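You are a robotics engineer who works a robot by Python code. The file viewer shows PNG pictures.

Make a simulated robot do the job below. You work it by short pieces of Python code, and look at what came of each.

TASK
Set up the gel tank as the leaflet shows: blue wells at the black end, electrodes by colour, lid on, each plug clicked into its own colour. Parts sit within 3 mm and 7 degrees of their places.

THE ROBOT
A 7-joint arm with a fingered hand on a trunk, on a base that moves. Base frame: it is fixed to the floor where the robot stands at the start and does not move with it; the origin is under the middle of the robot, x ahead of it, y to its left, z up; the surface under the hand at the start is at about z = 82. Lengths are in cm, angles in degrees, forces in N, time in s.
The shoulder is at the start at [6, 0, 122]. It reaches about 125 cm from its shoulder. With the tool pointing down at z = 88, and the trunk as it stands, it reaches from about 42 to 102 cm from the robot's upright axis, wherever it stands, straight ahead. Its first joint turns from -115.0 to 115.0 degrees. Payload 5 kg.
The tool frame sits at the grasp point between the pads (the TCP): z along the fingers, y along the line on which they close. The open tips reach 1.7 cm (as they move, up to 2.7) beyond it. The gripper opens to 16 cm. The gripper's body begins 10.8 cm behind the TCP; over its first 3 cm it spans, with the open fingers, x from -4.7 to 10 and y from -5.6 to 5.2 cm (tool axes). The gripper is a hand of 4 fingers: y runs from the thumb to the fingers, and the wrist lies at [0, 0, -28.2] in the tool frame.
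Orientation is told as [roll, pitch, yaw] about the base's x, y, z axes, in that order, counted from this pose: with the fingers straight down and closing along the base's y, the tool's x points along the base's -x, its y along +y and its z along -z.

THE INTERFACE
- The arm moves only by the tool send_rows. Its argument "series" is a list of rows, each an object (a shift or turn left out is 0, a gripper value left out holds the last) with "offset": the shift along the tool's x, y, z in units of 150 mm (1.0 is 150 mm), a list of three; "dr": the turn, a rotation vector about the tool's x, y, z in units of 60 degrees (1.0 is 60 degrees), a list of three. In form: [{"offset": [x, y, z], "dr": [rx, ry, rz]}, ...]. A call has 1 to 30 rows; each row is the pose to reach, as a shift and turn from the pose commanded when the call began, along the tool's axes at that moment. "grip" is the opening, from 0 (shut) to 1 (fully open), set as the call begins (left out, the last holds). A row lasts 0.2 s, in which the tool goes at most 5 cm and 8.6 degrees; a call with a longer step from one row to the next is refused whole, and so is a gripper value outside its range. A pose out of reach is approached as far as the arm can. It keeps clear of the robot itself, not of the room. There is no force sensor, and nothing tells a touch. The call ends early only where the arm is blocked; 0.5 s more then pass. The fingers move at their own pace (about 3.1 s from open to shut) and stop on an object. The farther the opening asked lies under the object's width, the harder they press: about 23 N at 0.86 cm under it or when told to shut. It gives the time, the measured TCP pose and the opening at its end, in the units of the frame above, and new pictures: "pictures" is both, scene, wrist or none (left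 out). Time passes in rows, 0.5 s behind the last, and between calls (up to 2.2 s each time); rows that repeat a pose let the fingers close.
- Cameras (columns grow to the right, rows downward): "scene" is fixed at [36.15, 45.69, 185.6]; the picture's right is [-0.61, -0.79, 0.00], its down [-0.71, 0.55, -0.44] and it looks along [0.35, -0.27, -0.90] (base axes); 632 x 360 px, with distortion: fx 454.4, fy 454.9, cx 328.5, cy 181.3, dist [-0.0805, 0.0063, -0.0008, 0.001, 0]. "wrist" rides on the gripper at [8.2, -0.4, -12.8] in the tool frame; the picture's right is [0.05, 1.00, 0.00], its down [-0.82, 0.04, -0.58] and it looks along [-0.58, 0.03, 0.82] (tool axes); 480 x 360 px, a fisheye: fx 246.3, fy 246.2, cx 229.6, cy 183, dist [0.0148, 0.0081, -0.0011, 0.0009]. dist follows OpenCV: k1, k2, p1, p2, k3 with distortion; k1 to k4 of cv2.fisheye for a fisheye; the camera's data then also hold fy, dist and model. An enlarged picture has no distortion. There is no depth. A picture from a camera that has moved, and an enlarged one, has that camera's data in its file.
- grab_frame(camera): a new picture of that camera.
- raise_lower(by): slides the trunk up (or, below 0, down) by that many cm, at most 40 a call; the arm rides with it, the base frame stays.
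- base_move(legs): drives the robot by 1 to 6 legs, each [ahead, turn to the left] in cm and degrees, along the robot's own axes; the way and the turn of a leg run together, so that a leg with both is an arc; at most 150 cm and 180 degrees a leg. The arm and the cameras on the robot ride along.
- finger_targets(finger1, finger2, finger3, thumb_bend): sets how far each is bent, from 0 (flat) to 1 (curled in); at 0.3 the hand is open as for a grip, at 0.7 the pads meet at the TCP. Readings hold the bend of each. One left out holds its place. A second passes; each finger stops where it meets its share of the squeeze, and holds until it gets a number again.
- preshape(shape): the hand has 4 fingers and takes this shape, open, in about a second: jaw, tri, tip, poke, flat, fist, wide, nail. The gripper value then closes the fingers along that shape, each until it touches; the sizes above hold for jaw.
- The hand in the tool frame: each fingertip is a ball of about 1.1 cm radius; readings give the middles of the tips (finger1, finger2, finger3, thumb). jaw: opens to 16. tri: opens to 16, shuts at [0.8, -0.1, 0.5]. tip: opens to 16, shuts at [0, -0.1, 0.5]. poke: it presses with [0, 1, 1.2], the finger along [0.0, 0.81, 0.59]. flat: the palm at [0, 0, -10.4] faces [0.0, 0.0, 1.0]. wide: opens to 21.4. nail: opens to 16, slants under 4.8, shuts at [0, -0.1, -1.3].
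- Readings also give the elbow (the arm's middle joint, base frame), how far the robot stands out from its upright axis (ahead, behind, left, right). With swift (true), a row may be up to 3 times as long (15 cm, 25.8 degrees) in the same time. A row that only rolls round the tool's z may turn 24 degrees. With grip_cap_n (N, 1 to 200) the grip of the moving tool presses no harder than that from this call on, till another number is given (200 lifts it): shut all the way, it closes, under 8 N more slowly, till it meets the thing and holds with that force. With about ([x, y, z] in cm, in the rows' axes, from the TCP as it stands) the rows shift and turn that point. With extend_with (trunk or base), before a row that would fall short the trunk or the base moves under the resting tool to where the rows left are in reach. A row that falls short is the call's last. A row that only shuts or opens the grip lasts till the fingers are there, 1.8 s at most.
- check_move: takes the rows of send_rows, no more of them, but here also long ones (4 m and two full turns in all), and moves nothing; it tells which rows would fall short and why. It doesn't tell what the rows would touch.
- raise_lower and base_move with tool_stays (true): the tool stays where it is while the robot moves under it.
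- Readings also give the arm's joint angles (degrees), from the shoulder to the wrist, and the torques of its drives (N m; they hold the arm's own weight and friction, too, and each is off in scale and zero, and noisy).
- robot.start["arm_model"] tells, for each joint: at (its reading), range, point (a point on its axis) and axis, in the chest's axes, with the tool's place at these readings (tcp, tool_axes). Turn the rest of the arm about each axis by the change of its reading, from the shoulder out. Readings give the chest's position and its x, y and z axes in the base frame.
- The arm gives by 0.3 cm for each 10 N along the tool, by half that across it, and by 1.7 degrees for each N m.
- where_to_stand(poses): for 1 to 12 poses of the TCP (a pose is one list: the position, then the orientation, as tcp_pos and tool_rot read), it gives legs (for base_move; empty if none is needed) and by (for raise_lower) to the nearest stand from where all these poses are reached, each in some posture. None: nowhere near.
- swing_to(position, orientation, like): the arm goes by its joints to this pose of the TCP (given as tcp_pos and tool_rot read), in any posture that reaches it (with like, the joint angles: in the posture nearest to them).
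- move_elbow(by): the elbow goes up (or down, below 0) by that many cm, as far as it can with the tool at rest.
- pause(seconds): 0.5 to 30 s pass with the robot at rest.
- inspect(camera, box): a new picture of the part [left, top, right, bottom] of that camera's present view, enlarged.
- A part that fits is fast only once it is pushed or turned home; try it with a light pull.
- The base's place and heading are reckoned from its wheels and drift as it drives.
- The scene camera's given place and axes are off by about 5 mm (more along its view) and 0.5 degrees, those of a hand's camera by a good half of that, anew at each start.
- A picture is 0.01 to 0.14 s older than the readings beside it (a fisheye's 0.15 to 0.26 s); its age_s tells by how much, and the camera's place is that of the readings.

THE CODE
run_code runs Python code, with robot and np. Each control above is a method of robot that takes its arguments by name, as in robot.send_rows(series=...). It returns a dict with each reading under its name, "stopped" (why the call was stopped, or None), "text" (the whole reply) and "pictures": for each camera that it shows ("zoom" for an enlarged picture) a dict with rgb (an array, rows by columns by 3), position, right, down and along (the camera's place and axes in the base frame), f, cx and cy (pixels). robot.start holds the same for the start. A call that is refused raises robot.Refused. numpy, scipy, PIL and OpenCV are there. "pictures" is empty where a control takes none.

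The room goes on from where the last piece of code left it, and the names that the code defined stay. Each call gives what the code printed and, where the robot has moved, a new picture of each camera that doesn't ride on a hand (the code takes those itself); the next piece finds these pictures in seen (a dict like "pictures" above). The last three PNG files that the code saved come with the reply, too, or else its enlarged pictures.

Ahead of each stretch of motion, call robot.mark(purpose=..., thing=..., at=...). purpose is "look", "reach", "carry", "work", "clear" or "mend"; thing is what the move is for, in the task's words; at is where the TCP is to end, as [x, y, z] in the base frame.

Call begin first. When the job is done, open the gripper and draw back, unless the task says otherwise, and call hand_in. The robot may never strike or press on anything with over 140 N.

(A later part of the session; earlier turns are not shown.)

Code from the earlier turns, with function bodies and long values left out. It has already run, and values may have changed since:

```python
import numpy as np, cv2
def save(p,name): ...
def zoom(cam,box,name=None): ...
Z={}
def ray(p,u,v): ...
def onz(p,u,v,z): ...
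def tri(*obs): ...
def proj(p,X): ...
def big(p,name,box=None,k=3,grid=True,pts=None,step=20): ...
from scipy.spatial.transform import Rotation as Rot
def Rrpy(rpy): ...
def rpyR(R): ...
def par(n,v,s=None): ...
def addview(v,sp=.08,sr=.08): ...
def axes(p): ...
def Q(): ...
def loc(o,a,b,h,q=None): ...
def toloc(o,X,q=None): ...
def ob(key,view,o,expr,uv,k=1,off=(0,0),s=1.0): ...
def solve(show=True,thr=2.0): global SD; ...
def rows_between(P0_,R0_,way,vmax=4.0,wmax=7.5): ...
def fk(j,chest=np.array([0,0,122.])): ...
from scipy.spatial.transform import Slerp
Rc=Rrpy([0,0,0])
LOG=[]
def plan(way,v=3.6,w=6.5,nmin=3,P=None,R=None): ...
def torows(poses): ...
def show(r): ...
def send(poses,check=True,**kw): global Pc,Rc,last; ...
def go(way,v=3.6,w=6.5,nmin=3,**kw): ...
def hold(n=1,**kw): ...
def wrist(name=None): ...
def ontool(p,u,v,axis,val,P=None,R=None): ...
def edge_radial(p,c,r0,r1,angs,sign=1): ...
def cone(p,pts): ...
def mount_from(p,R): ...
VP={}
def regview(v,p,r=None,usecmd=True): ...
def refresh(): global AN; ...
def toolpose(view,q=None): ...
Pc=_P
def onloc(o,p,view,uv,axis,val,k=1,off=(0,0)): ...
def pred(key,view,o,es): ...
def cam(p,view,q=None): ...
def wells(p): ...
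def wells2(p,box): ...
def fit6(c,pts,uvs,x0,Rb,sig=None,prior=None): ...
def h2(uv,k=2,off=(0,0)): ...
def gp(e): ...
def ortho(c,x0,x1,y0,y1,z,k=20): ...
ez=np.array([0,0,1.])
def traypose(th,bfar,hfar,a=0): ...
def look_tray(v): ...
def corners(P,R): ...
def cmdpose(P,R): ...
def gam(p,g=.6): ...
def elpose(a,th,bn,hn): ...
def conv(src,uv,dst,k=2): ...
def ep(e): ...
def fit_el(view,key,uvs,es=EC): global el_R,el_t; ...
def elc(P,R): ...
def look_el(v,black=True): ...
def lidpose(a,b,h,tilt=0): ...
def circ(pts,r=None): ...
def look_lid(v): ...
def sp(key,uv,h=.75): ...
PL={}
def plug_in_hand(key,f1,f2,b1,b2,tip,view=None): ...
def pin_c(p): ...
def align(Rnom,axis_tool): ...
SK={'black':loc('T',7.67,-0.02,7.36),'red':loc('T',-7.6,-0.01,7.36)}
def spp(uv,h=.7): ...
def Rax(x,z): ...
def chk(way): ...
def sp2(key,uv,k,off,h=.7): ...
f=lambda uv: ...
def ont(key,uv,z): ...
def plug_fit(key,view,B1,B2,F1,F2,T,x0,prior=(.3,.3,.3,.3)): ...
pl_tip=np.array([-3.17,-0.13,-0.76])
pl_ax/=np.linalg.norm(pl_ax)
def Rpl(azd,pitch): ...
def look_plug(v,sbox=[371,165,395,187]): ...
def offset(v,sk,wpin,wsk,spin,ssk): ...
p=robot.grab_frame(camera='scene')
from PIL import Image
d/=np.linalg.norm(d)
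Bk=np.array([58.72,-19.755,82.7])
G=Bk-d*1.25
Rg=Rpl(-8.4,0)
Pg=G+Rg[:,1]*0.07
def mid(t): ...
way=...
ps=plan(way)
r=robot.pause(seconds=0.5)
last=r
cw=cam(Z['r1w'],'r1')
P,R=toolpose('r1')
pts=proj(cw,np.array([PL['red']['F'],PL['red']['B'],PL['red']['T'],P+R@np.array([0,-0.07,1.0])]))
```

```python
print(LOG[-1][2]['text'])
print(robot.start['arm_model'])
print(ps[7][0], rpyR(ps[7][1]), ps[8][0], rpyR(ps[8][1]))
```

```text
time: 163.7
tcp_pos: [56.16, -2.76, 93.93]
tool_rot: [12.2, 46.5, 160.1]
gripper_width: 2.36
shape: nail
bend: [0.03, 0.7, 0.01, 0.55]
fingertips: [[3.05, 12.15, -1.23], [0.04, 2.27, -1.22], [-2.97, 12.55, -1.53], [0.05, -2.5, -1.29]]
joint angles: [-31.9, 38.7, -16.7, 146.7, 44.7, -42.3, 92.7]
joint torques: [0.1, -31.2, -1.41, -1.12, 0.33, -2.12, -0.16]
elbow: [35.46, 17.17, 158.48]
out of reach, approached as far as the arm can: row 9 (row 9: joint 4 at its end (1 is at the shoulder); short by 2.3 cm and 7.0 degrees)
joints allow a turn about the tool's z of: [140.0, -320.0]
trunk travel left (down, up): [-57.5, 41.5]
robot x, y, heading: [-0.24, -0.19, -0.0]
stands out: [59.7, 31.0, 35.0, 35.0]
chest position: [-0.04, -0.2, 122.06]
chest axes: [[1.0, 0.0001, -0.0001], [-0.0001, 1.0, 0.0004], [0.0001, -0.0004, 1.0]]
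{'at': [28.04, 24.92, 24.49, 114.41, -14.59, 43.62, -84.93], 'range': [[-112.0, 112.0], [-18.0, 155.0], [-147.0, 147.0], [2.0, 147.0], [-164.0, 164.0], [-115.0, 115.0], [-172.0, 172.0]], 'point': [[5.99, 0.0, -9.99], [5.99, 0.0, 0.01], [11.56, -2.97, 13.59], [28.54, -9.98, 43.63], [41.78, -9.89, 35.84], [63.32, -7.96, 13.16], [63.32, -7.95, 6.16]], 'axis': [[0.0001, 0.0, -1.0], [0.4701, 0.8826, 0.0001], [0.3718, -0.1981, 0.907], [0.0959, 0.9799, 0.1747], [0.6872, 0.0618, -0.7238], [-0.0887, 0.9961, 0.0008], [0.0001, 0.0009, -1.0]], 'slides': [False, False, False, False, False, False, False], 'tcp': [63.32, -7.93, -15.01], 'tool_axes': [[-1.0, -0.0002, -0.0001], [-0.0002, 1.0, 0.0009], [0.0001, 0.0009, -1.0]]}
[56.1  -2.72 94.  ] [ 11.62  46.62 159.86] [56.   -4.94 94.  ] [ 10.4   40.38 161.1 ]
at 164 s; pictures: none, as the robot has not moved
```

```python
VP['r1']['Pc']=None; refresh()
Pc=np.array(last['tcp_pos']); Rc=Rrpy(last['tool_rot'])
sh=np.array([6,0,122.])
def wd(ps): return [round(float(np.linalg.norm(p-R[:,2]*28.2-sh)),1) for p,R in ps]
print(wd([(Pc,Rc)]), wd(ps))
way=[([58.0,-9,93.0],mid(.33)),([57.6,-17.5,89.3],mid(.9)),([Pg[0],Pg[1],86],Rg),([Pg[0],Pg[1],83.7],Rg)]
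ps=plan(way); print(len(ps),wd(ps))
for p_,R_ in ps: 
    print(p_.round(1), 'thumb elbow',(p_+R_@[0,-6.5,-6]).round(1),'outer',(p_+R_@[-3,12,-1]).round(1),(p_+R_@[3,12,-1]).round(1),'cam',(p_+R_@[10,0,-10.8]).round(1))
print(robot.check_move(series=torows(ps))['text'])
```

```text
[35.9] [55.9, 51.8, 47.8, 44.6, 41.5, 38.8, 36.7, 35.7, 35.8, 36.9, 38.9, 41.6, 44.8, 48.5, 52.3, 55.5, 55.9, 56.0]
11 [36.1, 37.0, 38.8, 40.8, 43.2, 46.1, 49.2, 52.6, 55.5, 55.9, 56.0]
[56.5 -3.4 93.9] thumb elbow [56.   4.8 97.1] outer [ 48.3 -12.8  94.2] [ 52.3 -14.2  98.4] cam [ 56.9  -1.2 108.4]
[57.2 -5.3 93.7] thumb elbow [56.7  2.8 97.2] outer [ 49.3 -14.9  94.2] [ 53.6 -16.4  98.1] cam [ 58.5  -3.6 108.2]
[57.9 -7.8 93.3] thumb elbow [57.5  0.1 97.3] outer [ 50.4 -17.7  94. ] [ 55.1 -19.2  97.4] cam [ 60.6  -6.8 107.7]
[ 58.  -10.   92.8] thumb elbow [57.8 -2.4 97.2] outer [ 51.  -20.2  93.7] [ 56.1 -21.7  96.5] cam [ 62.1  -9.6 106.9]
[ 57.9 -12.   92.2] thumb elbow [57.9 -4.6 97. ] outer [ 51.4 -22.5  93.3] [ 56.8 -23.9  95.5] cam [ 63.3 -12.2 105.9]
[ 57.8 -13.9  91.5] thumb elbow [58.  -6.8 96.7] outer [ 51.8 -24.7  92.6] [ 57.4 -26.   94.3] cam [ 64.5 -14.5 104.6]
[ 57.7 -15.8  90.5] thumb elbow [58.1 -8.9 96. ] outer [ 52.1 -26.8  91.6] [ 57.9 -28.   92.7] cam [ 65.7 -16.8 102.8]
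[ 57.6 -17.7  89.1] thumb elbow [ 58.3 -11.1  95. ] outer [ 52.5 -29.   90.2] [ 58.4 -30.   90.6] cam [ 66.7 -19.  100.6]
[ 57.5 -19.6  86.2] thumb elbow [ 58.4 -13.2  92.2] outer [ 52.7 -31.1  87.2] [ 58.7 -31.9  87.2] cam [ 67.3 -21.1  97. ]
[ 57.5 -19.6  84.3] thumb elbow [ 58.4 -13.2  90.3] outer [ 52.8 -31.1  85.3] [ 58.7 -32.   85.3] cam [ 67.4 -21.1  95.1]
[ 57.5 -19.6  83.7] thumb elbow [ 58.4 -13.2  89.7] outer [ 52.8 -31.1  84.7] [ 58.7 -32.   84.7] cam [ 67.4 -21.1  94.5]
every row is in reach
fingertips at the last pose, as now bent (base frame): [[58.7, -32.0, 84.7], [57.2, -21.8, 84.8], [52.7, -31.5, 85.0], [57.9, -17.1, 84.9]]
at 164 s; pictures: scene
```

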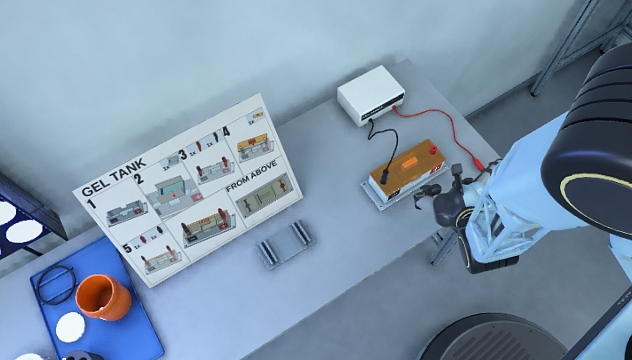

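```python
r=go(way)
r=robot.pause(seconds=0.5); last=r; show(r)
Z['r2w']=zoom('wrist',[175,115,285,225]); regview('r2',Z['r2w'],usecmd=False)
cw=cam(Z['r2w'],'r2')
P,R=toolpose('r2')
pts=proj(cw,np.array([PL['red']['F'],PL['red']['B'],PL['red']['T'],P+R@np.array([0,-0.07,1.0])]))
print(pts*2)
big(gam(Z['r2w'],.8),'a.png',k=2,pts=pts)
wrist('b.png')
```

```text
t 166.8 stopped None tcp [57.51, -19.43, 83.64] rot [-0.3, -0.1, 171.7] w 2.36
  cmd [ 57.47 -19.64  83.7 ] [  0.    0.  171.6] tips [[3.05, 12.53, -1.57], [0.04, 2.27, -1.22], [-2.97, 12.55, -1.53], [0.05, -2.5, -1.29]] bend [0.01, 0.7, 0.01, 0.55]
  j [20.1, 44.3, -0.9, 119.2, 3.4, 16.7, 74.3] tq [0.06, -41.48, 1.67, -5.74, 0.01, -0.28, -0.17] chest [0.06, -0.02, 122.0]
t 167.3 stopped None tcp [57.51, -19.43, 83.65] rot [-0.3, -0.1, 171.7] w 2.36
  cmd [ 57.47 -19.64  83.7 ] [  0.    0.  171.6] tips [[3.05, 12.53, -1.57], [0.04, 2.27, -1.22], [-2.97, 12.55, -1.53], [0.05, -2.5, -1.29]] bend [0.01, 0.7, 0.01, 0.55]
  j [20.0, 44.3, -0.9, 119.2, 3.5, 16.7, 74.3] tq [0.35, -41.69, 1.94, -5.97, -0.04, -0.32, -0.16] chest [0.06, -0.04, 121.99]
[[480.99 618.09]
 [508.04 293.07]
 [469.24 760.14]
 [462.63 428.21]]
at 167 s; pictures: scene, a.png, b.png
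```

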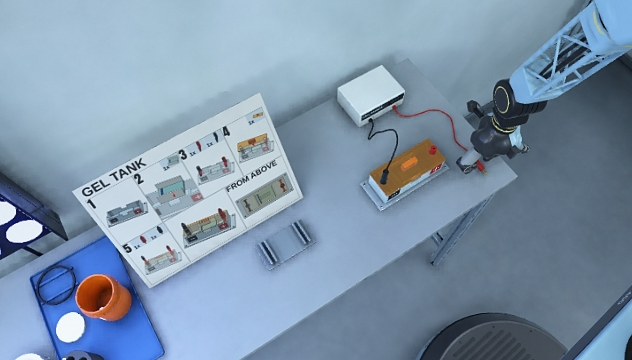

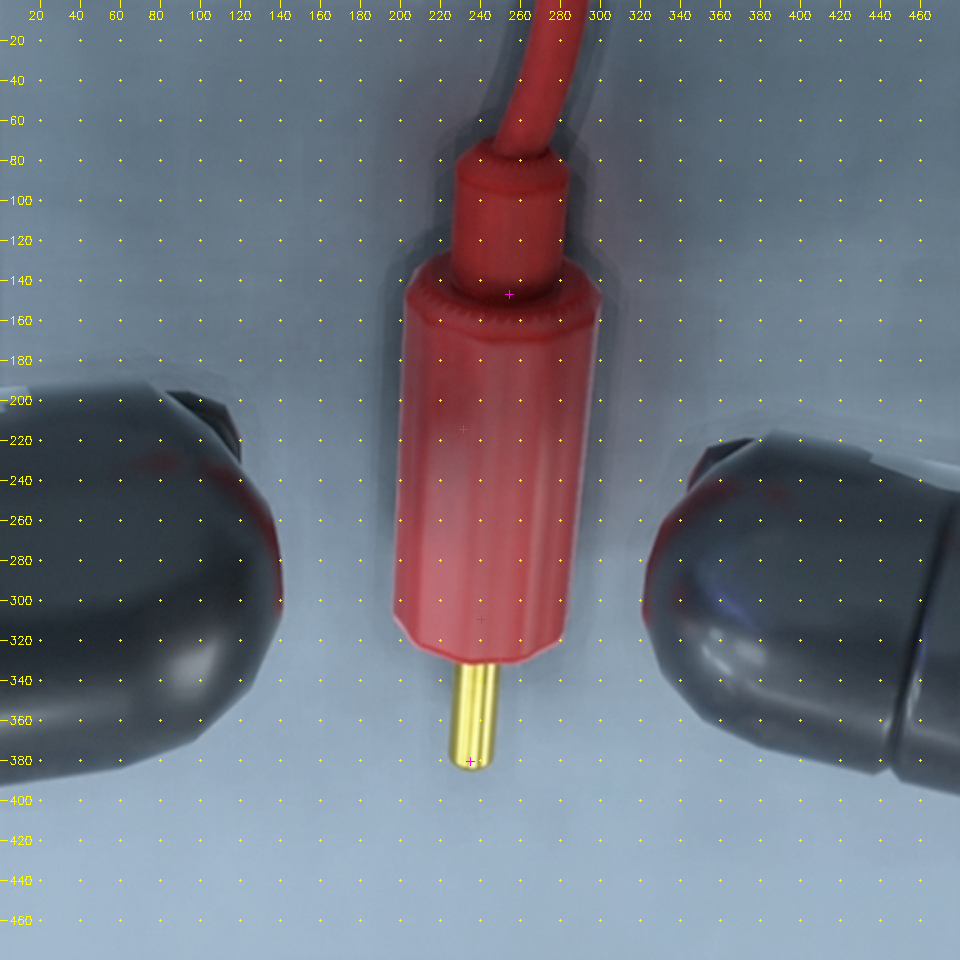

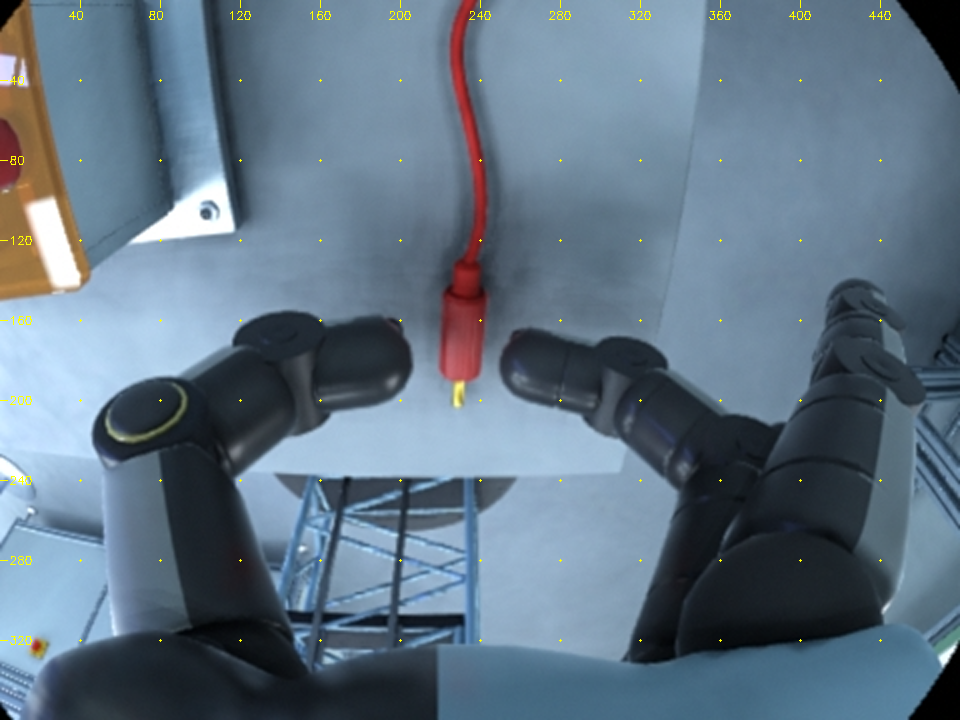

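```python
P,R=toolpose('r2'); print(P,rpyR(R))
Gt=R.T@(G-P); print('G in tool',Gt)
Pc=np.array([57.50,-19.45,83.67])
tgt=Pc+Rc@np.array([Gt[0],Gt[1]+0.07-0.025,0]); tgt[2]=81.9
print(tgt)
tqa=np.array(last['joint torques'])
ps=[(np.r_[tgt[:2],83.2],Rg),(np.r_[tgt[:2],82.6],Rg),(np.r_[tgt[:2],82.15],Rg),(tgt,Rg)]
r=send(ps)
print(np.array(r['joint torques'])-tqa)
Z['r3w']=zoom('wrist',[175,115,285,225]); big(gam(Z['r3w'],.8),'a.png',k=2)
```

```text
[ 57.54 -19.4   83.63] [ -0.33  -0.08 171.72]
G in tool [-0.03  0.19  0.93]
[ 57.43 -19.67  81.9 ]
t 168.4 stopped None tcp [57.53, -19.8, 81.84] rot [-0.3, -0.1, 171.7] w 2.39
  cmd [ 57.43 -19.67  81.9 ] [  0.    0.  171.6] tips [[3.05, 12.53, -1.57], [0.04, 2.27, -1.22], [-2.97, 12.55, -1.53], [0.06, -2.5, -1.43]] bend [0.01, 0.7, 0.01, 0.54]
  j [20.6, 46.3, -0.8, 118.6, 3.6, 15.3, 73.7] tq [0.5, -41.58, 1.68, -5.19, 0.06, -0.19, -0.21] chest [0.04, -0.03, 122.0]
[ 0.15  0.11 -0.26  0.78  0.1   0.13 -0.05]
at 168 s; pictures: scene, a.png
```

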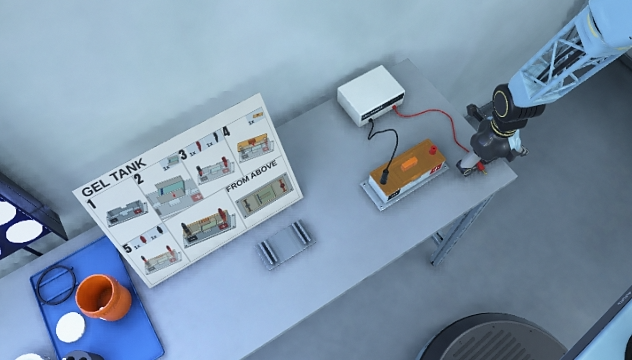

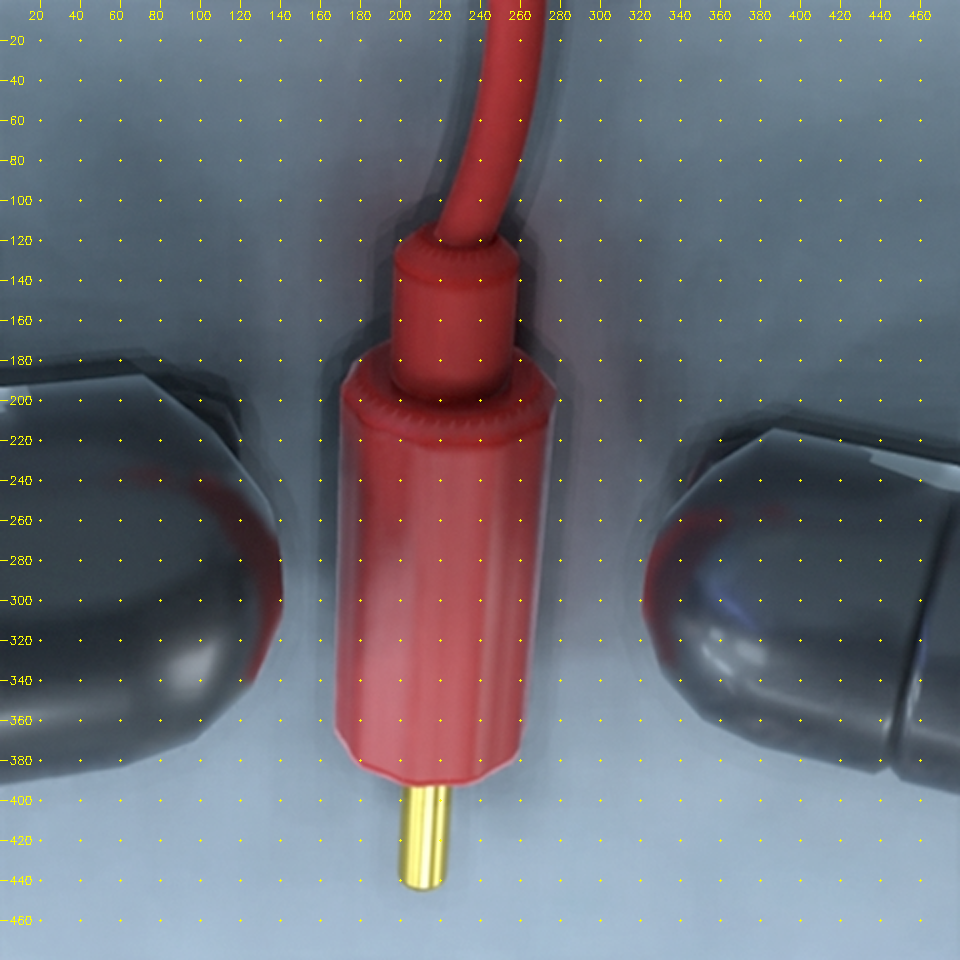

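```python
r=hold(1,grip=0,grip_cap_n=5)
Z['r4w']=zoom('wrist',[175,125,285,235]); big(gam(Z['r4w'],.8),'a.png',k=2)
```

```text
t 169.1 stopped None tcp [57.54, -19.8, 81.84] rot [-0.3, -0.1, 171.7] w 1.32
  cmd [ 57.43 -19.67  81.9 ] [  0.    0.  171.6] tips [[3.05, 12.53, -1.57], [0.0, 1.56, -1.17], [-2.97, 12.55, -1.53], [0.01, -1.93, -1.47]] bend [0.01, 0.73, 0.01, 0.58]
  j [20.6, 46.3, -0.8, 118.6, 3.6, 15.2, 73.7] tq [0.88, -41.63, 1.81, -5.51, -0.12, -0.26, -0.08] chest [0.05, -0.02, 121.99]
at 169 s; pictures: scene, a.png
```

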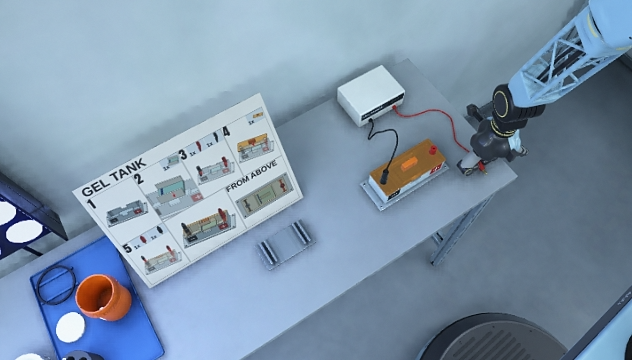

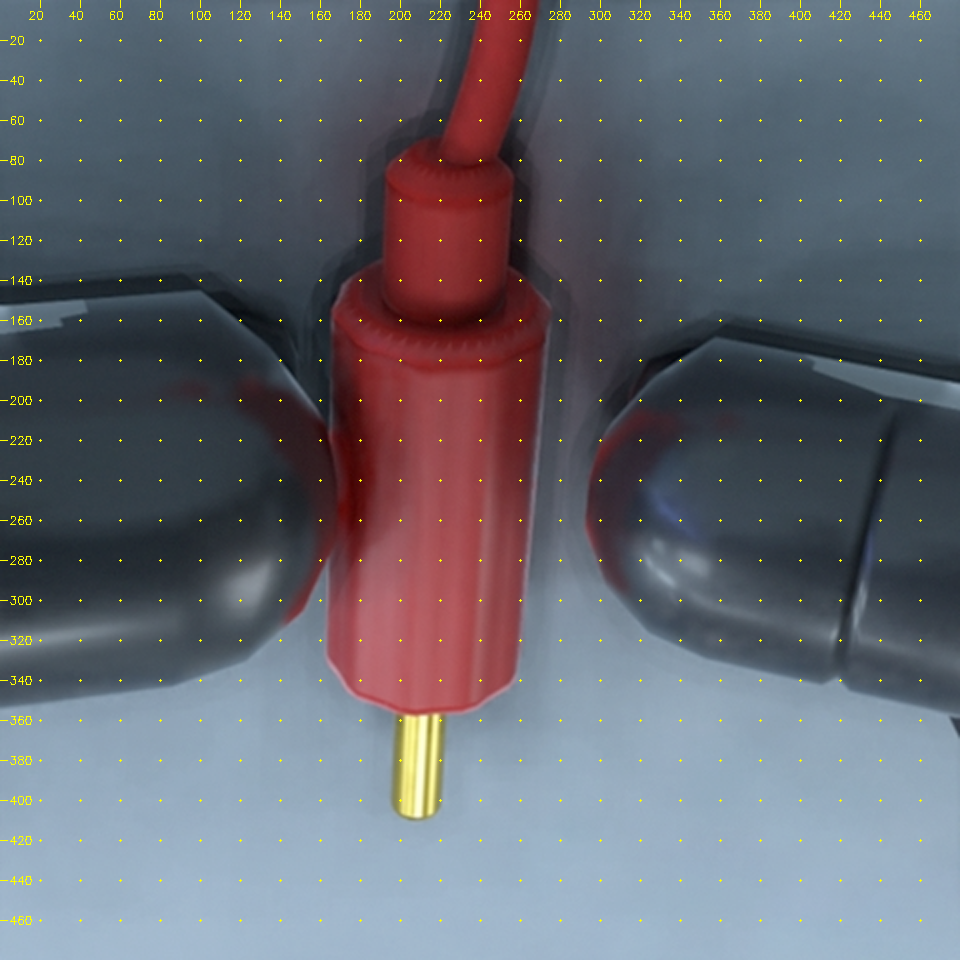

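```python
for P_,R_,r_ in LOG[-22:]: print(r_['time'],P_,r_['gripper_width'],r_['fingertips'][1],r_['fingertips'][3])
robot.mark(purpose='carry',thing='red plug',at=[67.0,-10.0,91.1])
P0=Pc.copy()
r=send([(P0+ez*h,Rg) for h in (0.0,0.5,1.2,2,2.7,3.1)])
Z['r5w']=zoom('wrist',[175,125,285,235]); big(gam(Z['r5w'],.8),'a.png',k=2)
```

```text
125.3 [77.8  10.5  82.15] 2.42 [0.03, 2.26, -1.2] [0.0, -2.51, -1.4]
126.2 [77.8  11.4  81.92] 2.42 [0.03, 2.26, -1.2] [0.0, -2.51, -1.4]
128.5 [75.6 17.  81.9] 2.51 [0.01, 2.38, -1.13] [0.01, -2.39, -1.42]
130.4 [75.4 16.  83.4] 2.43 [0.07, 2.3, -1.14] [0.03, -2.56, -1.34]
132.6 [71.85 11.75 84.6 ] 2.42 [0.07, 2.3, -1.14] [0.03, -2.56, -1.34]
135.0 [69.41 11.37 83.7 ] 2.42 [0.07, 2.3, -1.14] [0.03, -2.56, -1.34]
136.8 [69.45 11.44 81.9 ] 2.42 [0.07, 2.3, -1.14] [0.03, -2.56, -1.34]
138.3 [69.45 11.44 81.9 ] 0.87 [0.03, 1.39, -1.16] [-0.02, -1.74, -1.38]
139.7 [69.45 11.44 85.  ] 0.84 [0.03, 1.39, -1.16] [-0.02, -1.74, -1.38]
142.9 [71.  12.5 92.5] 0.62 [-0.01, 1.32, -1.14] [0.01, -1.64, -1.47]
149.6 [67.82  4.76 93.52] 0.59 [-0.01, 1.32, -1.14] [0.01, -1.64, -1.47]
151.6 [67.87  4.67 92.17] 0.59 [-0.01, 1.32, -1.14] [0.01, -1.64, -1.47]
153.4 [67.87  4.67 91.18] 0.59 [-0.01, 1.32, -1.14] [0.01, -1.64, -1.47]
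155.2 [67.87  4.67 90.63] 0.49 [0.07, 1.17, -1.22] [0.01, -1.54, -1.45]
156.8 [67.87  4.67 91.4 ] 0.49 [0.07, 1.17, -1.22] [0.01, -1.54, -1.45]
158.2 [67.87  4.67 91.05] 0.49 [0.07, 1.17, -1.22] [0.01, -1.54, -1.45]
159.8 [67.87  4.67 91.05] 2.87 [-0.01, 2.55, -1.22] [0.02, -2.67, -1.33]
161.4 [64.46  8.32 92.  ] 2.86 [0.02, 2.41, -1.26] [0.02, -2.67, -1.33]
163.7 [ 57.47 -19.64  83.7 ] 2.36 [0.04, 2.27, -1.22] [0.05, -2.5, -1.29]
166.8 [ 57.47 -19.64  83.7 ] 2.36 [0.04, 2.27, -1.22] [0.05, -2.5, -1.29]
168.4 [ 57.43 -19.67  81.9 ] 2.39 [0.04, 2.27, -1.22] [0.06, -2.5, -1.43]
169.1 [ 57.43 -19.67  81.9 ] 1.32 [0.0, 1.56, -1.17] [0.01, -1.93, -1.47]
t 170.8 stopped None tcp [57.42, -19.82, 84.84] rot [-0.3, -0.1, 171.7] w 0.84
  cmd [ 57.43 -19.67  85.  ] [  0.    0.  171.6] tips [[3.04, 10.09, 0.18], [-0.01, 1.36, -1.22], [-3.02, 10.5, -0.02], [-0.02, -1.86, -1.4]] bend [0.22, 0.73, 0.16, 0.57]
  j [20.3, 42.9, -1.2, 119.5, 3.8, 17.8, 73.6] tq [-0.26, -40.21, 1.55, -6.72, -0.11, 0.0, -0.16] chest [0.07, -0.04, 121.99]
at 171 s; pictures: scene, a.png
```

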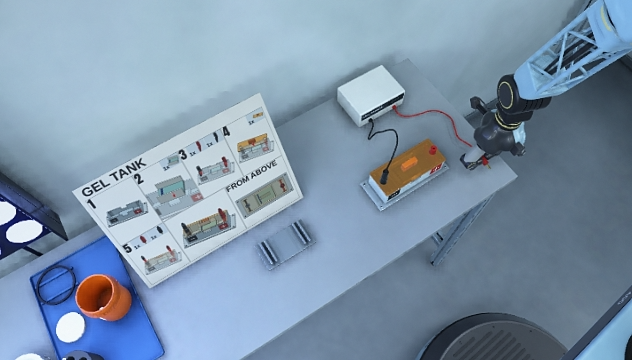

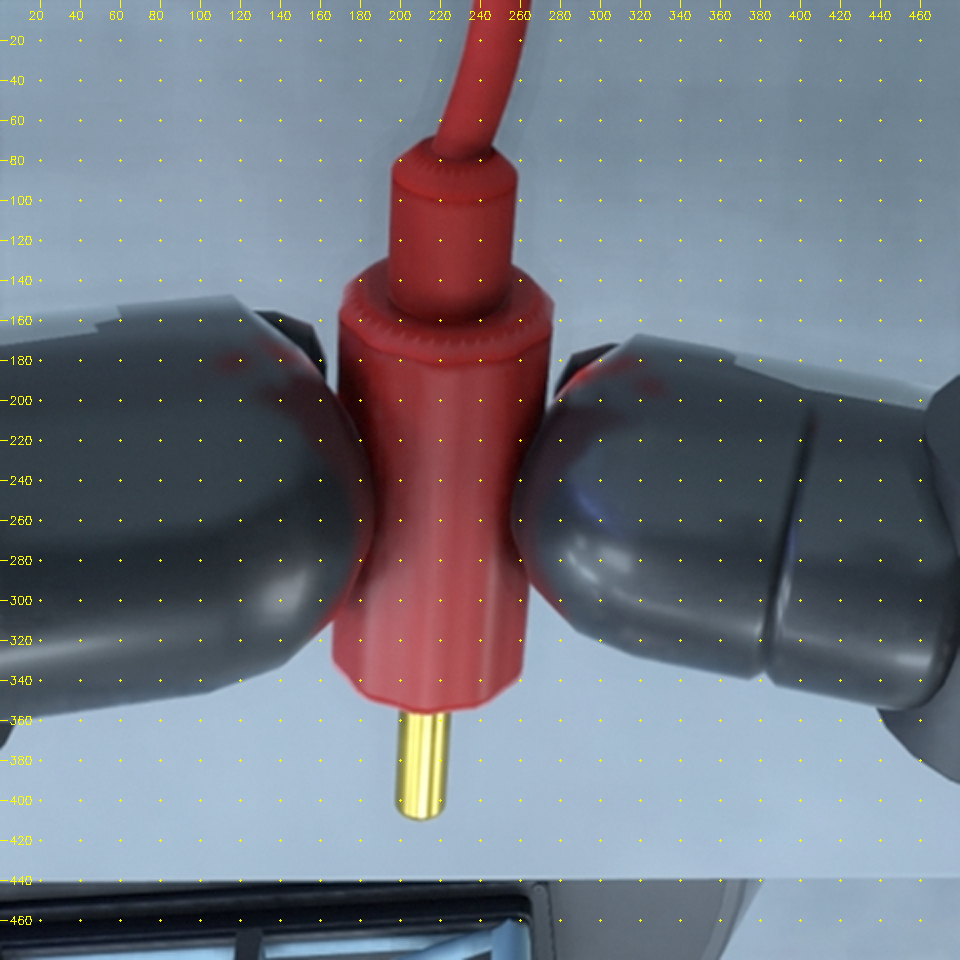

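```python
r=go([([57.6,-19.6,86.5],Rg),([62.5,-18.5,92.5],Rg)],v=1.6,w=4.6,grip=0,grip_cap_n=18)
Z['r6b']=zoom('wrist',[175,125,285,235]); regview('r6',Z['r6b'],usecmd=False); big(gam(Z['r6b'],.8),'a.png',k=2)
wrist('b.png')
print([k for k in Z][-20:], list(VP)[-8:], pl_tip, pl_ax)
```

```text
t 172.9 stopped None tcp [62.67, -18.76, 92.62] rot [-0.3, -0.1, 171.7] w 0.6
  cmd [ 62.5 -18.5  92.5] [  0.    0.  171.6] tips [[3.0, 9.62, 0.37], [-0.02, 1.21, -1.15], [-2.97, 10.65, -0.07], [0.04, -1.75, -1.42]] bend [0.26, 0.74, 0.15, 0.58]
  j [16.8, 37.5, -2.0, 113.9, 3.2, 28.8, 77.2] tq [0.31, -41.27, 1.8, -9.02, 0.05, -0.32, -0.19] chest [-0.06, -0.07, 122.02]
['v50w', 'v50s', 'v50b', 'v51w', 'v51s', 'v51b', 'v52w', 'v52s', 'v52b', 'v53w', 'v53s', 'v53b', 'v54', 'v54b', 'r1w', 'r2w', 'r3w', 'r4w', 'r5w', 'r6b'] ['v49', 'v50', 'v51', 'v52', 'v53', 'r1', 'r2', 'r6'] [-3.17 -0.13 -0.76] [-1.    0.   -0.01]
at 173 s; pictures: scene, a.png, b.png
```

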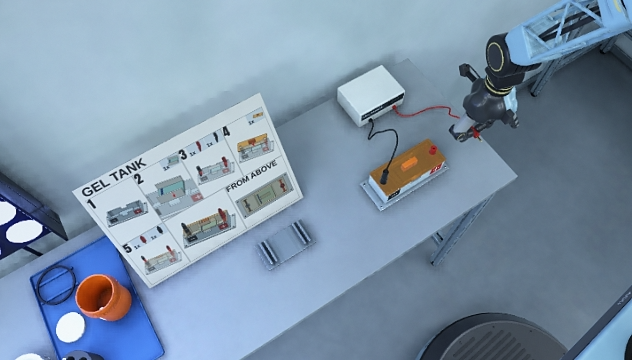

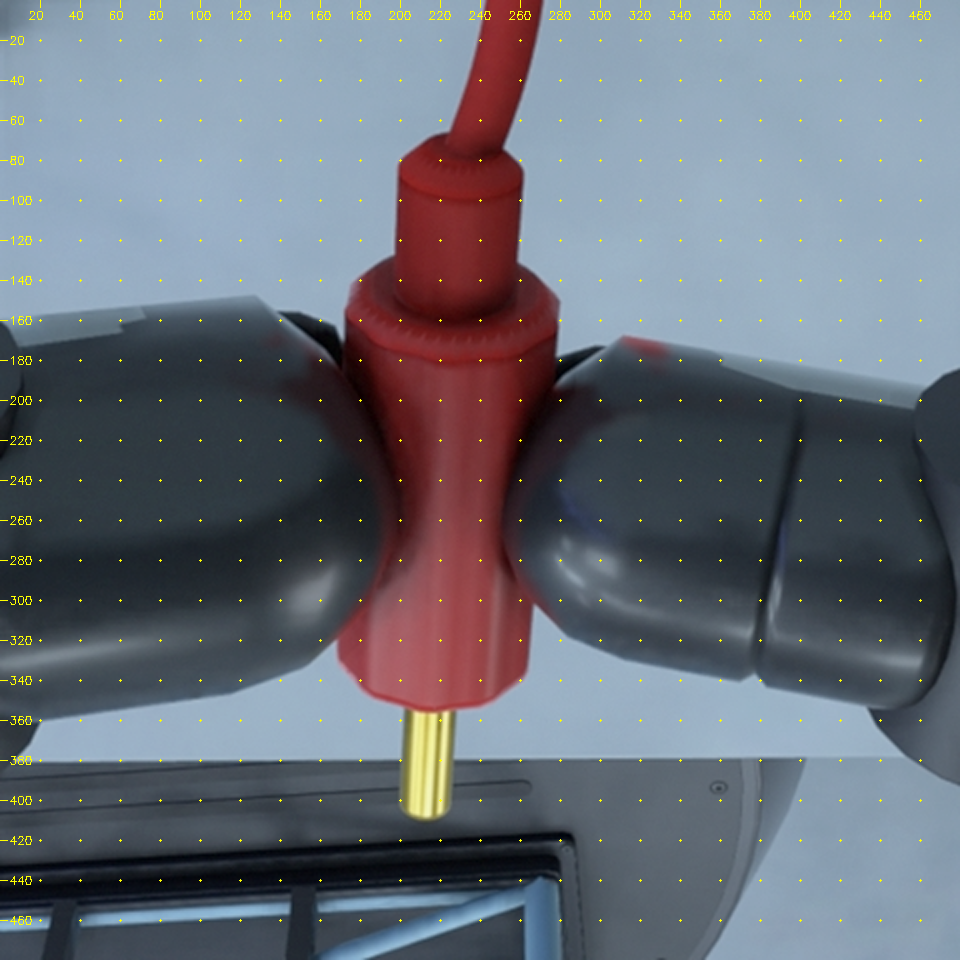

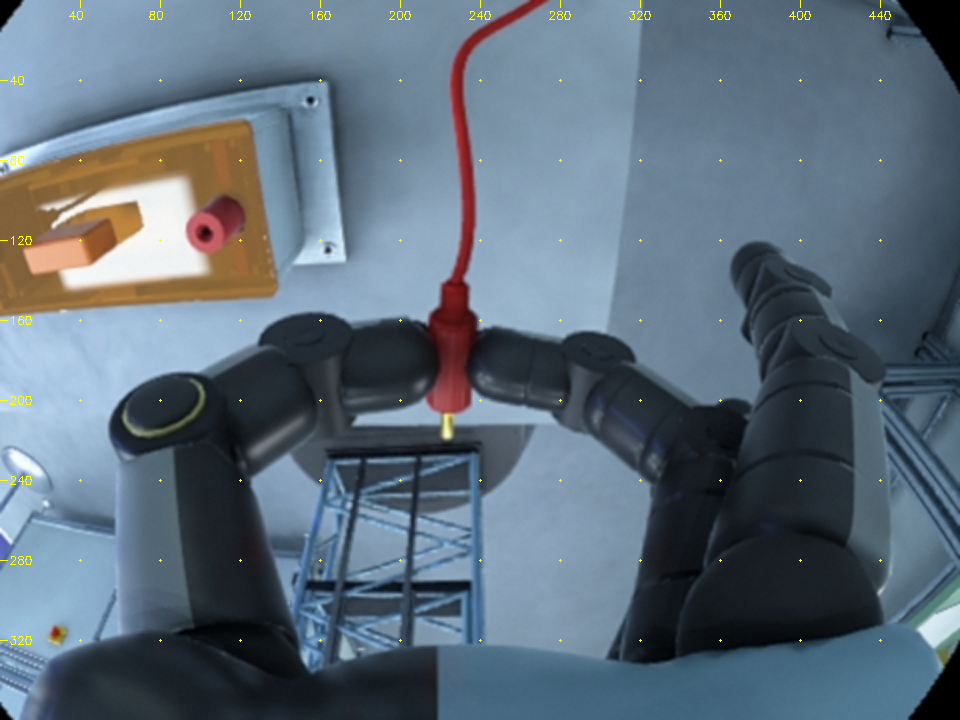

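```python
Z['r6k']=zoom('wrist',[85,92,130,137]); Z['r6s']=zoom('scene',[421,139,445,161])
big(gam(Z['r6k'],.8),'a.png',k=2); big(gam(Z['r6s'],.7),'b.png',k=2)
print(Z['r6s']['rgb'].shape)
print('black in hand:'); 
plug_fit('r6b','H',(349,301),(567,310),(347,652),(537,659),(430,812),[-0.2,-.1,-.75,0,0])
print('red in hand:')
pr,ar=plug_fit('r6b','H',(346,300),(560,308),(338,657),(528,665),(426,812),[-0.2,-.1,-.75,0,0])
big(gam(Z['v50b'],.8),'c.png',k=2)
```

```text
(357, 632, 3)
black in hand:
centre [-0.18 -0.15 -0.8 ] axis [-1.    0.   -0.01] pitch -0.7 tip [-3.13 -0.14 -0.84] res [ 0.7  -0.69 -2.41  2.14  1.7  -1.01 -1.29  0.76 -0.51]
red in hand:
centre [-0.23 -0.19 -0.73] axis [-1.    0.   -0.02] pitch -1.4 tip [-3.18 -0.19 -0.8 ] res [-0.17 -0.15  0.58  0.54 -0.41 -0.25 -0.07  0.3   0.19]
at 173 s; pictures: a.png, b.png, c.png
```

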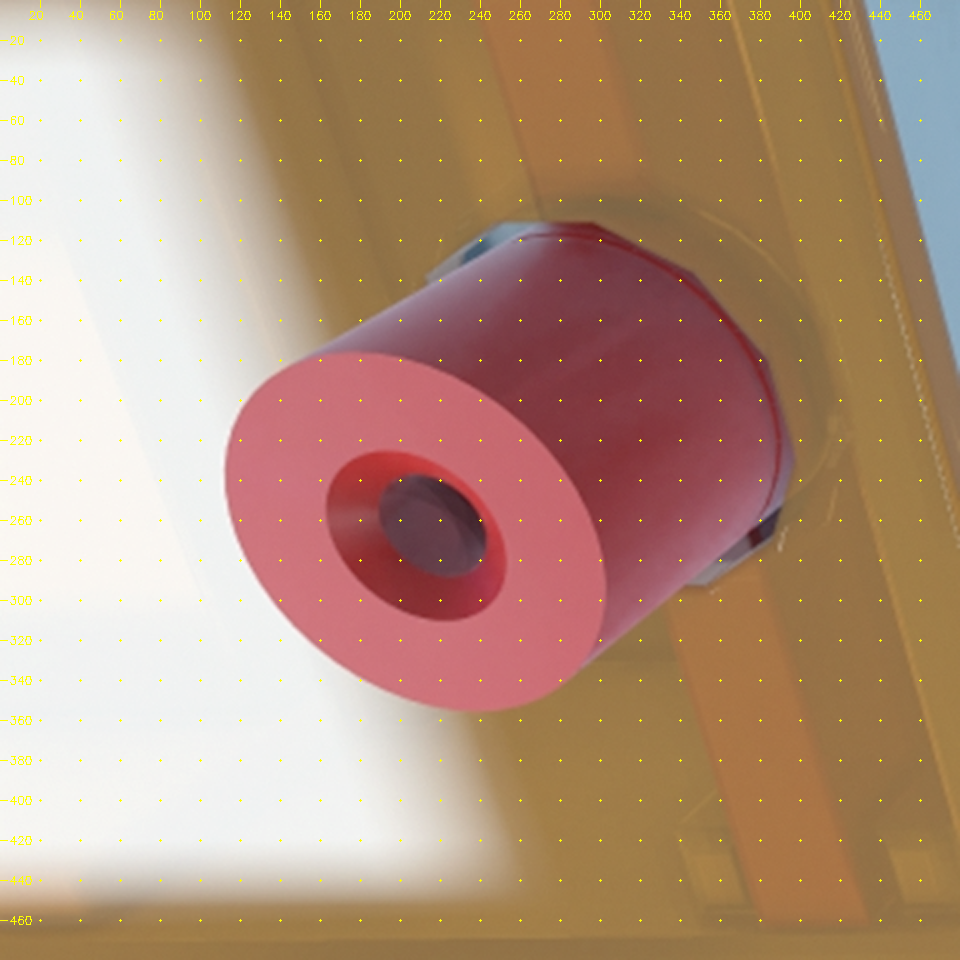

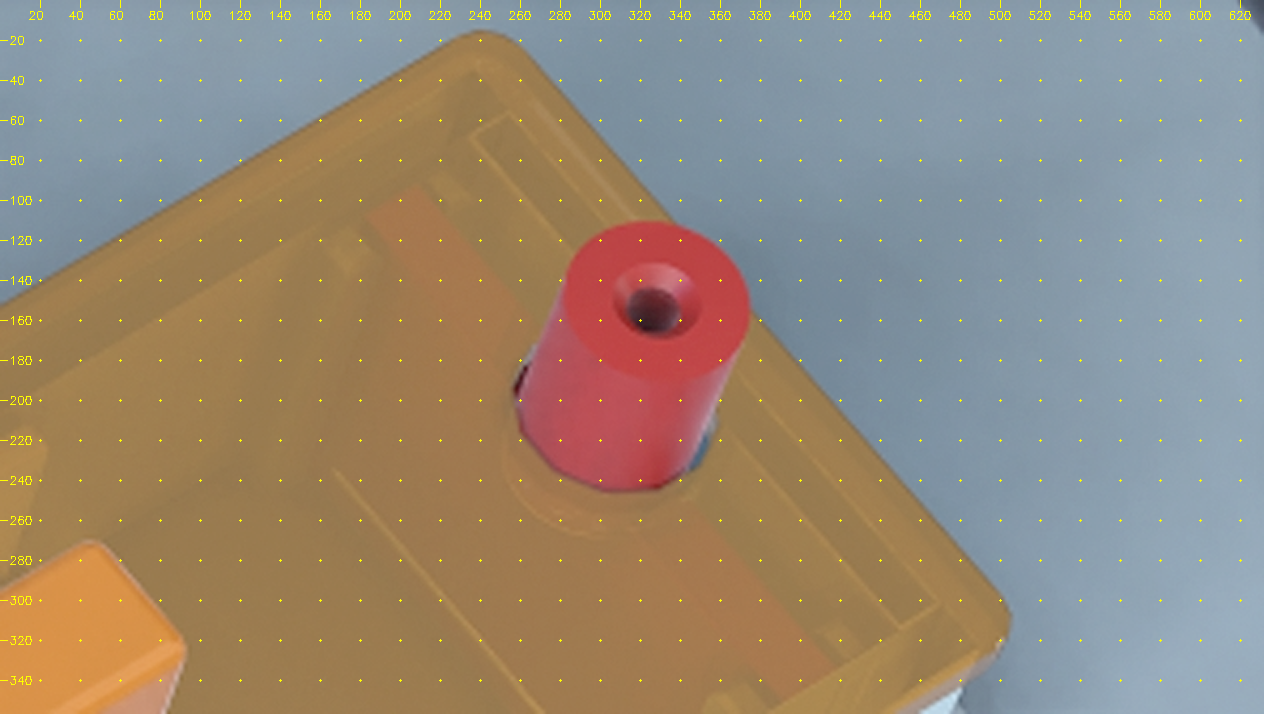

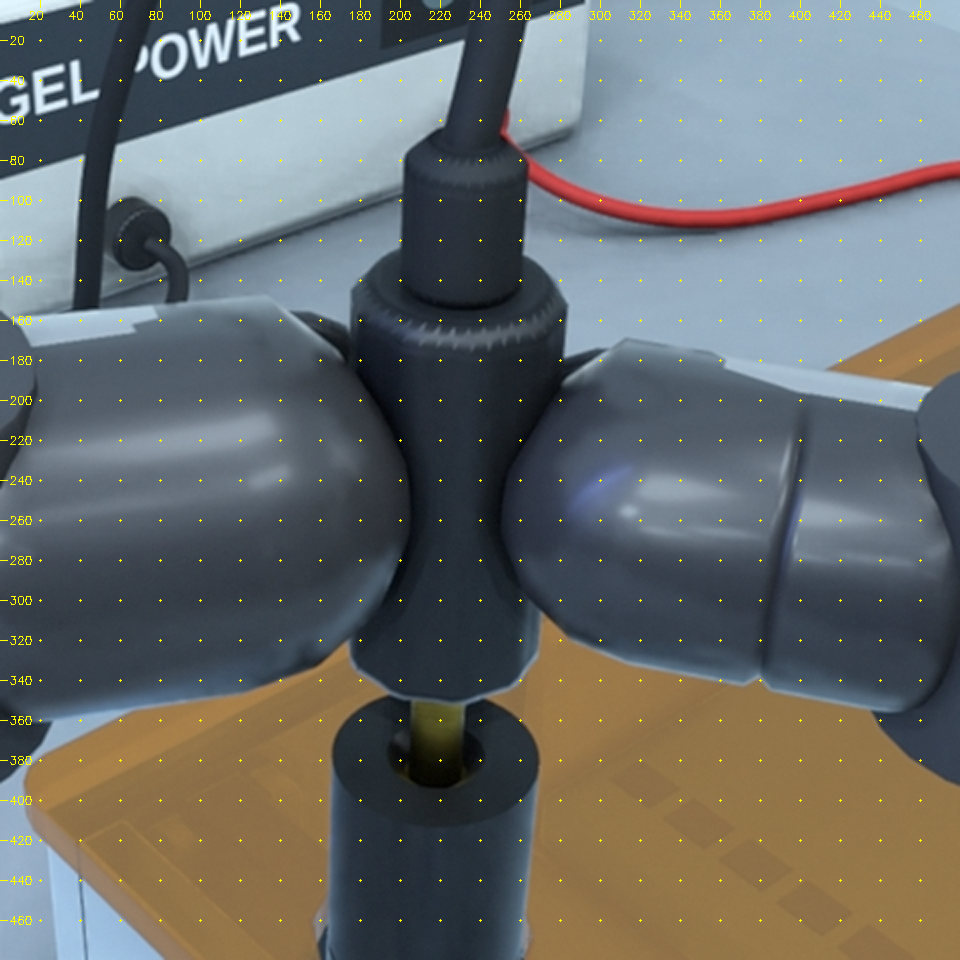

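```python
cw=cam(Z['r6k'],'r6'); cs=cam(Z['r6s'],'S')
t_=tri((cw,*h2((416,535))),(cs,*h2((657,301)))); print(t_, toloc('T',t_[0]))
print('on plane',onloc('T',Z['r6k'],'r6',(416,535),2,7.36,2),onloc('T',Z['r6s'],'S',(657,301),2,7.36,2))
print(toolpose('r6')[0],Pc, VP['r6']['P'])
for P_,R_,r_ in LOG[-6:]: print(P_, np.array(r_['tcp_pos'])-P_)
pl_tip_b=pl_tip.copy()
pl_tip=np.array([-3.2,-0.19,-0.75]); pl_ax=np.array([-1,0.0,-0.012]); pl_ax/=np.linalg.norm(pl_ax)
Pc=np.array([62.60,-18.72,92.55])
Rn=align(Rpl(-4.5,90),pl_ax); tg=SK['red']+ez*1-Rn@pl_tip; print(tg,rpyR(Rn))
def mid2(t): return Slerp([0,1],Rot.from_matrix([Rc,Rn]))(t).as_matrix()
way=[([66.0,-15.5,95.0],mid2(.4)),([67.2,-11.5,96.0],mid2(.85)),(tg+ez*1.6,Rn),(tg,Rn)]
ps=plan(way,1.6,4.6); print(len(ps),wd(ps))
for p_,R_ in ps[::2]: 
    print(p_.round(1),'tip',(p_+R_@pl_tip).round(1),'thumb',(p_+R_@[0,-5,-3]).round(1),(p_+R_@[0,-6.5,-6]).round(1),'cam',(p_+R_@[10,0,-10.8]).round(1),'body',(p_+R_@[-4.7,-5.6,-10.8]).round(1))
print(robot.check_move(series=torows(ps))['text'])
```

```text
(array([66.25, -9.79, 89.42]), np.float64(0.041573156237277295)) [-7.55 -0.02  7.43]
on plane [-7.49 -0.01  7.36] [-7.61 -0.04  7.36]
[ 62.67 -18.7   92.52] [ 62.5 -18.5  92.5] [ 62.67 -18.76  92.62]
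[ 57.47 -19.64  83.7 ] [-1.31 16.88 10.23]
[ 57.47 -19.64  83.7 ] [ 0.04  0.21 -0.06]
[ 57.43 -19.67  81.9 ] [ 0.1  -0.13 -0.06]
[ 57.43 -19.67  81.9 ] [ 0.11 -0.13 -0.06]
[ 57.43 -19.67  85.  ] [-0.01 -0.15 -0.16]
[ 62.5 -18.5  92.5] [ 0.17 -0.26  0.12]
[ 66.96 -10.08  93.55] [180.    89.31  -4.5 ]
23 [59.1, 57.8, 56.0, 54.2, 52.4, 50.6, 48.8, 47.1, 45.5, 44.0, 42.7, 41.6, 40.7, 40.1, 39.7, 39.7, 39.9, 40.4, 41.2, 42.3, 43.6, 44.2, 44.4]
[ 62.8 -18.6  92.7] tip [ 59.6 -18.   93.3] thumb [ 63.4 -13.7  95.7] [ 63.6 -12.2  98.7] cam [ 72.4 -20.  103.7] body [ 58.7 -12.4 103.4]
[ 63.7 -17.9  93.3] tip [ 60.5 -17.3  93.6] thumb [ 63.9 -12.9  96.3] [ 63.7 -11.4  99.3] cam [ 71.8 -19.1 105.6] body [ 58.2 -11.5 103.3]
[ 64.7 -17.1  94. ] tip [ 61.5 -16.5  93.7] thumb [ 64.4 -12.1  96.9] [ 63.7 -10.5  99.8] cam [ 70.7 -18.  107.4] body [ 57.6 -10.6 102.8]
[ 65.5 -16.3  94.6] tip [ 62.4 -15.7  93.8] thumb [ 64.7 -11.2  97.3] [ 63.5  -9.5 100. ] cam [ 69.3 -16.9 108.8] body [ 57.1  -9.7 102. ]
[ 66.  -15.4  95. ] tip [ 63.1 -14.9  93.7] thumb [ 64.8 -10.3  97.5] [63.2 -8.6 99.9] cam [ 67.5 -15.8 109.7] body [ 56.5  -8.7 100.9]
[ 66.4 -14.6  95.4] tip [ 63.7 -14.   93.6] thumb [64.8 -9.4 97.5] [62.9 -7.7 99.6] cam [ 65.5 -14.7 110. ] body [56.1 -7.8 99.5]
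[ 66.8 -13.7  95.7] tip [ 64.4 -13.2  93.4] thumb [64.8 -8.5 97.4] [62.5 -6.7 99.1] cam [ 63.6 -13.5 110. ] body [55.9 -6.9 98. ]
[ 67.1 -12.7  95.9] tip [ 65.  -12.3  93.3] thumb [64.8 -7.5 97.2] [62.3 -5.8 98.5] cam [ 61.6 -12.4 109.5] body [55.9 -6.  96.3]
[ 67.2 -11.8  96. ] tip [ 65.6 -11.5  93.1] thumb [64.8 -6.6 96.9] [62.  -4.8 97.7] cam [ 59.6 -11.2 108.6] body [56.1 -5.2 94.5]
[ 67.1 -10.7  95.8] tip [ 66.  -10.4  92.7] thumb [64.5 -5.5 96.2] [61.7 -3.7 96.6] cam [ 57.6 -10.  107. ] body [56.3 -4.2 92.5]
[ 67.  -10.1  94.8] tip [66.3 -9.8 91.6] thumb [64.4 -4.9 94.8] [61.5 -3.1 94.8] cam [ 56.1  -9.2 104.7] body [56.7 -3.7 90. ]
[ 67.  -10.1  93.6] tip [66.3 -9.8 90.3] thumb [64.4 -4.9 93.5] [61.5 -3.1 93.5] cam [ 56.1  -9.2 103.4] body [56.7 -3.7 88.7]
every row is in reach
fingertips at the last pose, as now bent (base frame): [[66.5, -19.7, 96.4], [65.6, -11.2, 93.5], [66.0, -20.7, 90.4], [65.6, -8.3, 93.5]]
at 173 s; pictures: scene
```

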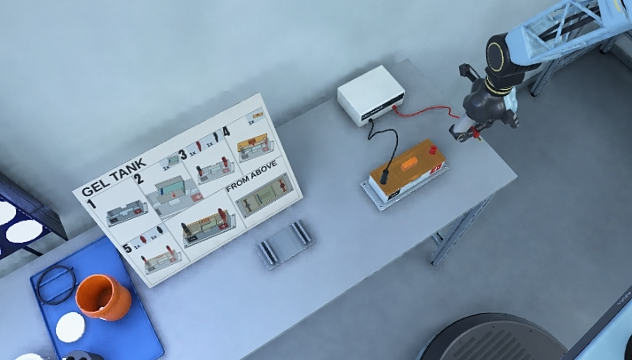

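```python
r=go(way,v=1.6,w=4.6)
r=robot.pause(seconds=0.5); last=r; show(r)
look_plug('r7',[421,139,445,161]); VP['r7']['Pc']=None; refresh()
```

```text
t 177.9 stopped None tcp [67.06, -10.18, 93.38] rot [-172.0, 89.1, 3.3] w 0.59
  cmd [ 66.96 -10.08  93.55] [180.    89.31  -4.5 ] tips [[3.0, 9.62, 0.37], [-0.02, 1.21, -1.15], [-2.97, 10.65, -0.07], [0.04, -1.75, -1.42]] bend [0.26, 0.74, 0.15, 0.58]
  j [33.6, 70.4, 17.0, 135.5, -23.7, -107.7, 65.6] tq [0.39, -41.18, 7.29, 4.27, -1.28, -2.95, -0.26] chest [-0.06, -0.08, 122.02]
t 178.5 stopped None tcp [67.08, -10.17, 93.4] rot [-172.0, 89.1, 3.5] w 0.59
  cmd [ 66.96 -10.08  93.55] [180.    89.31  -4.5 ] tips [[3.0, 9.62, 0.37], [-0.02, 1.21, -1.15], [-2.97, 10.65, -0.07], [0.04, -1.75, -1.42]] bend [0.26, 0.74, 0.15, 0.58]
  j [33.6, 70.3, 17.0, 135.5, -23.6, -107.6, 65.6] tq [0.13, -40.99, 7.35, 4.21, -1.16, -2.77, -0.21] chest [-0.05, -0.07, 122.02]
at 179 s; pictures: scene, a.png, b.png, c.png
```

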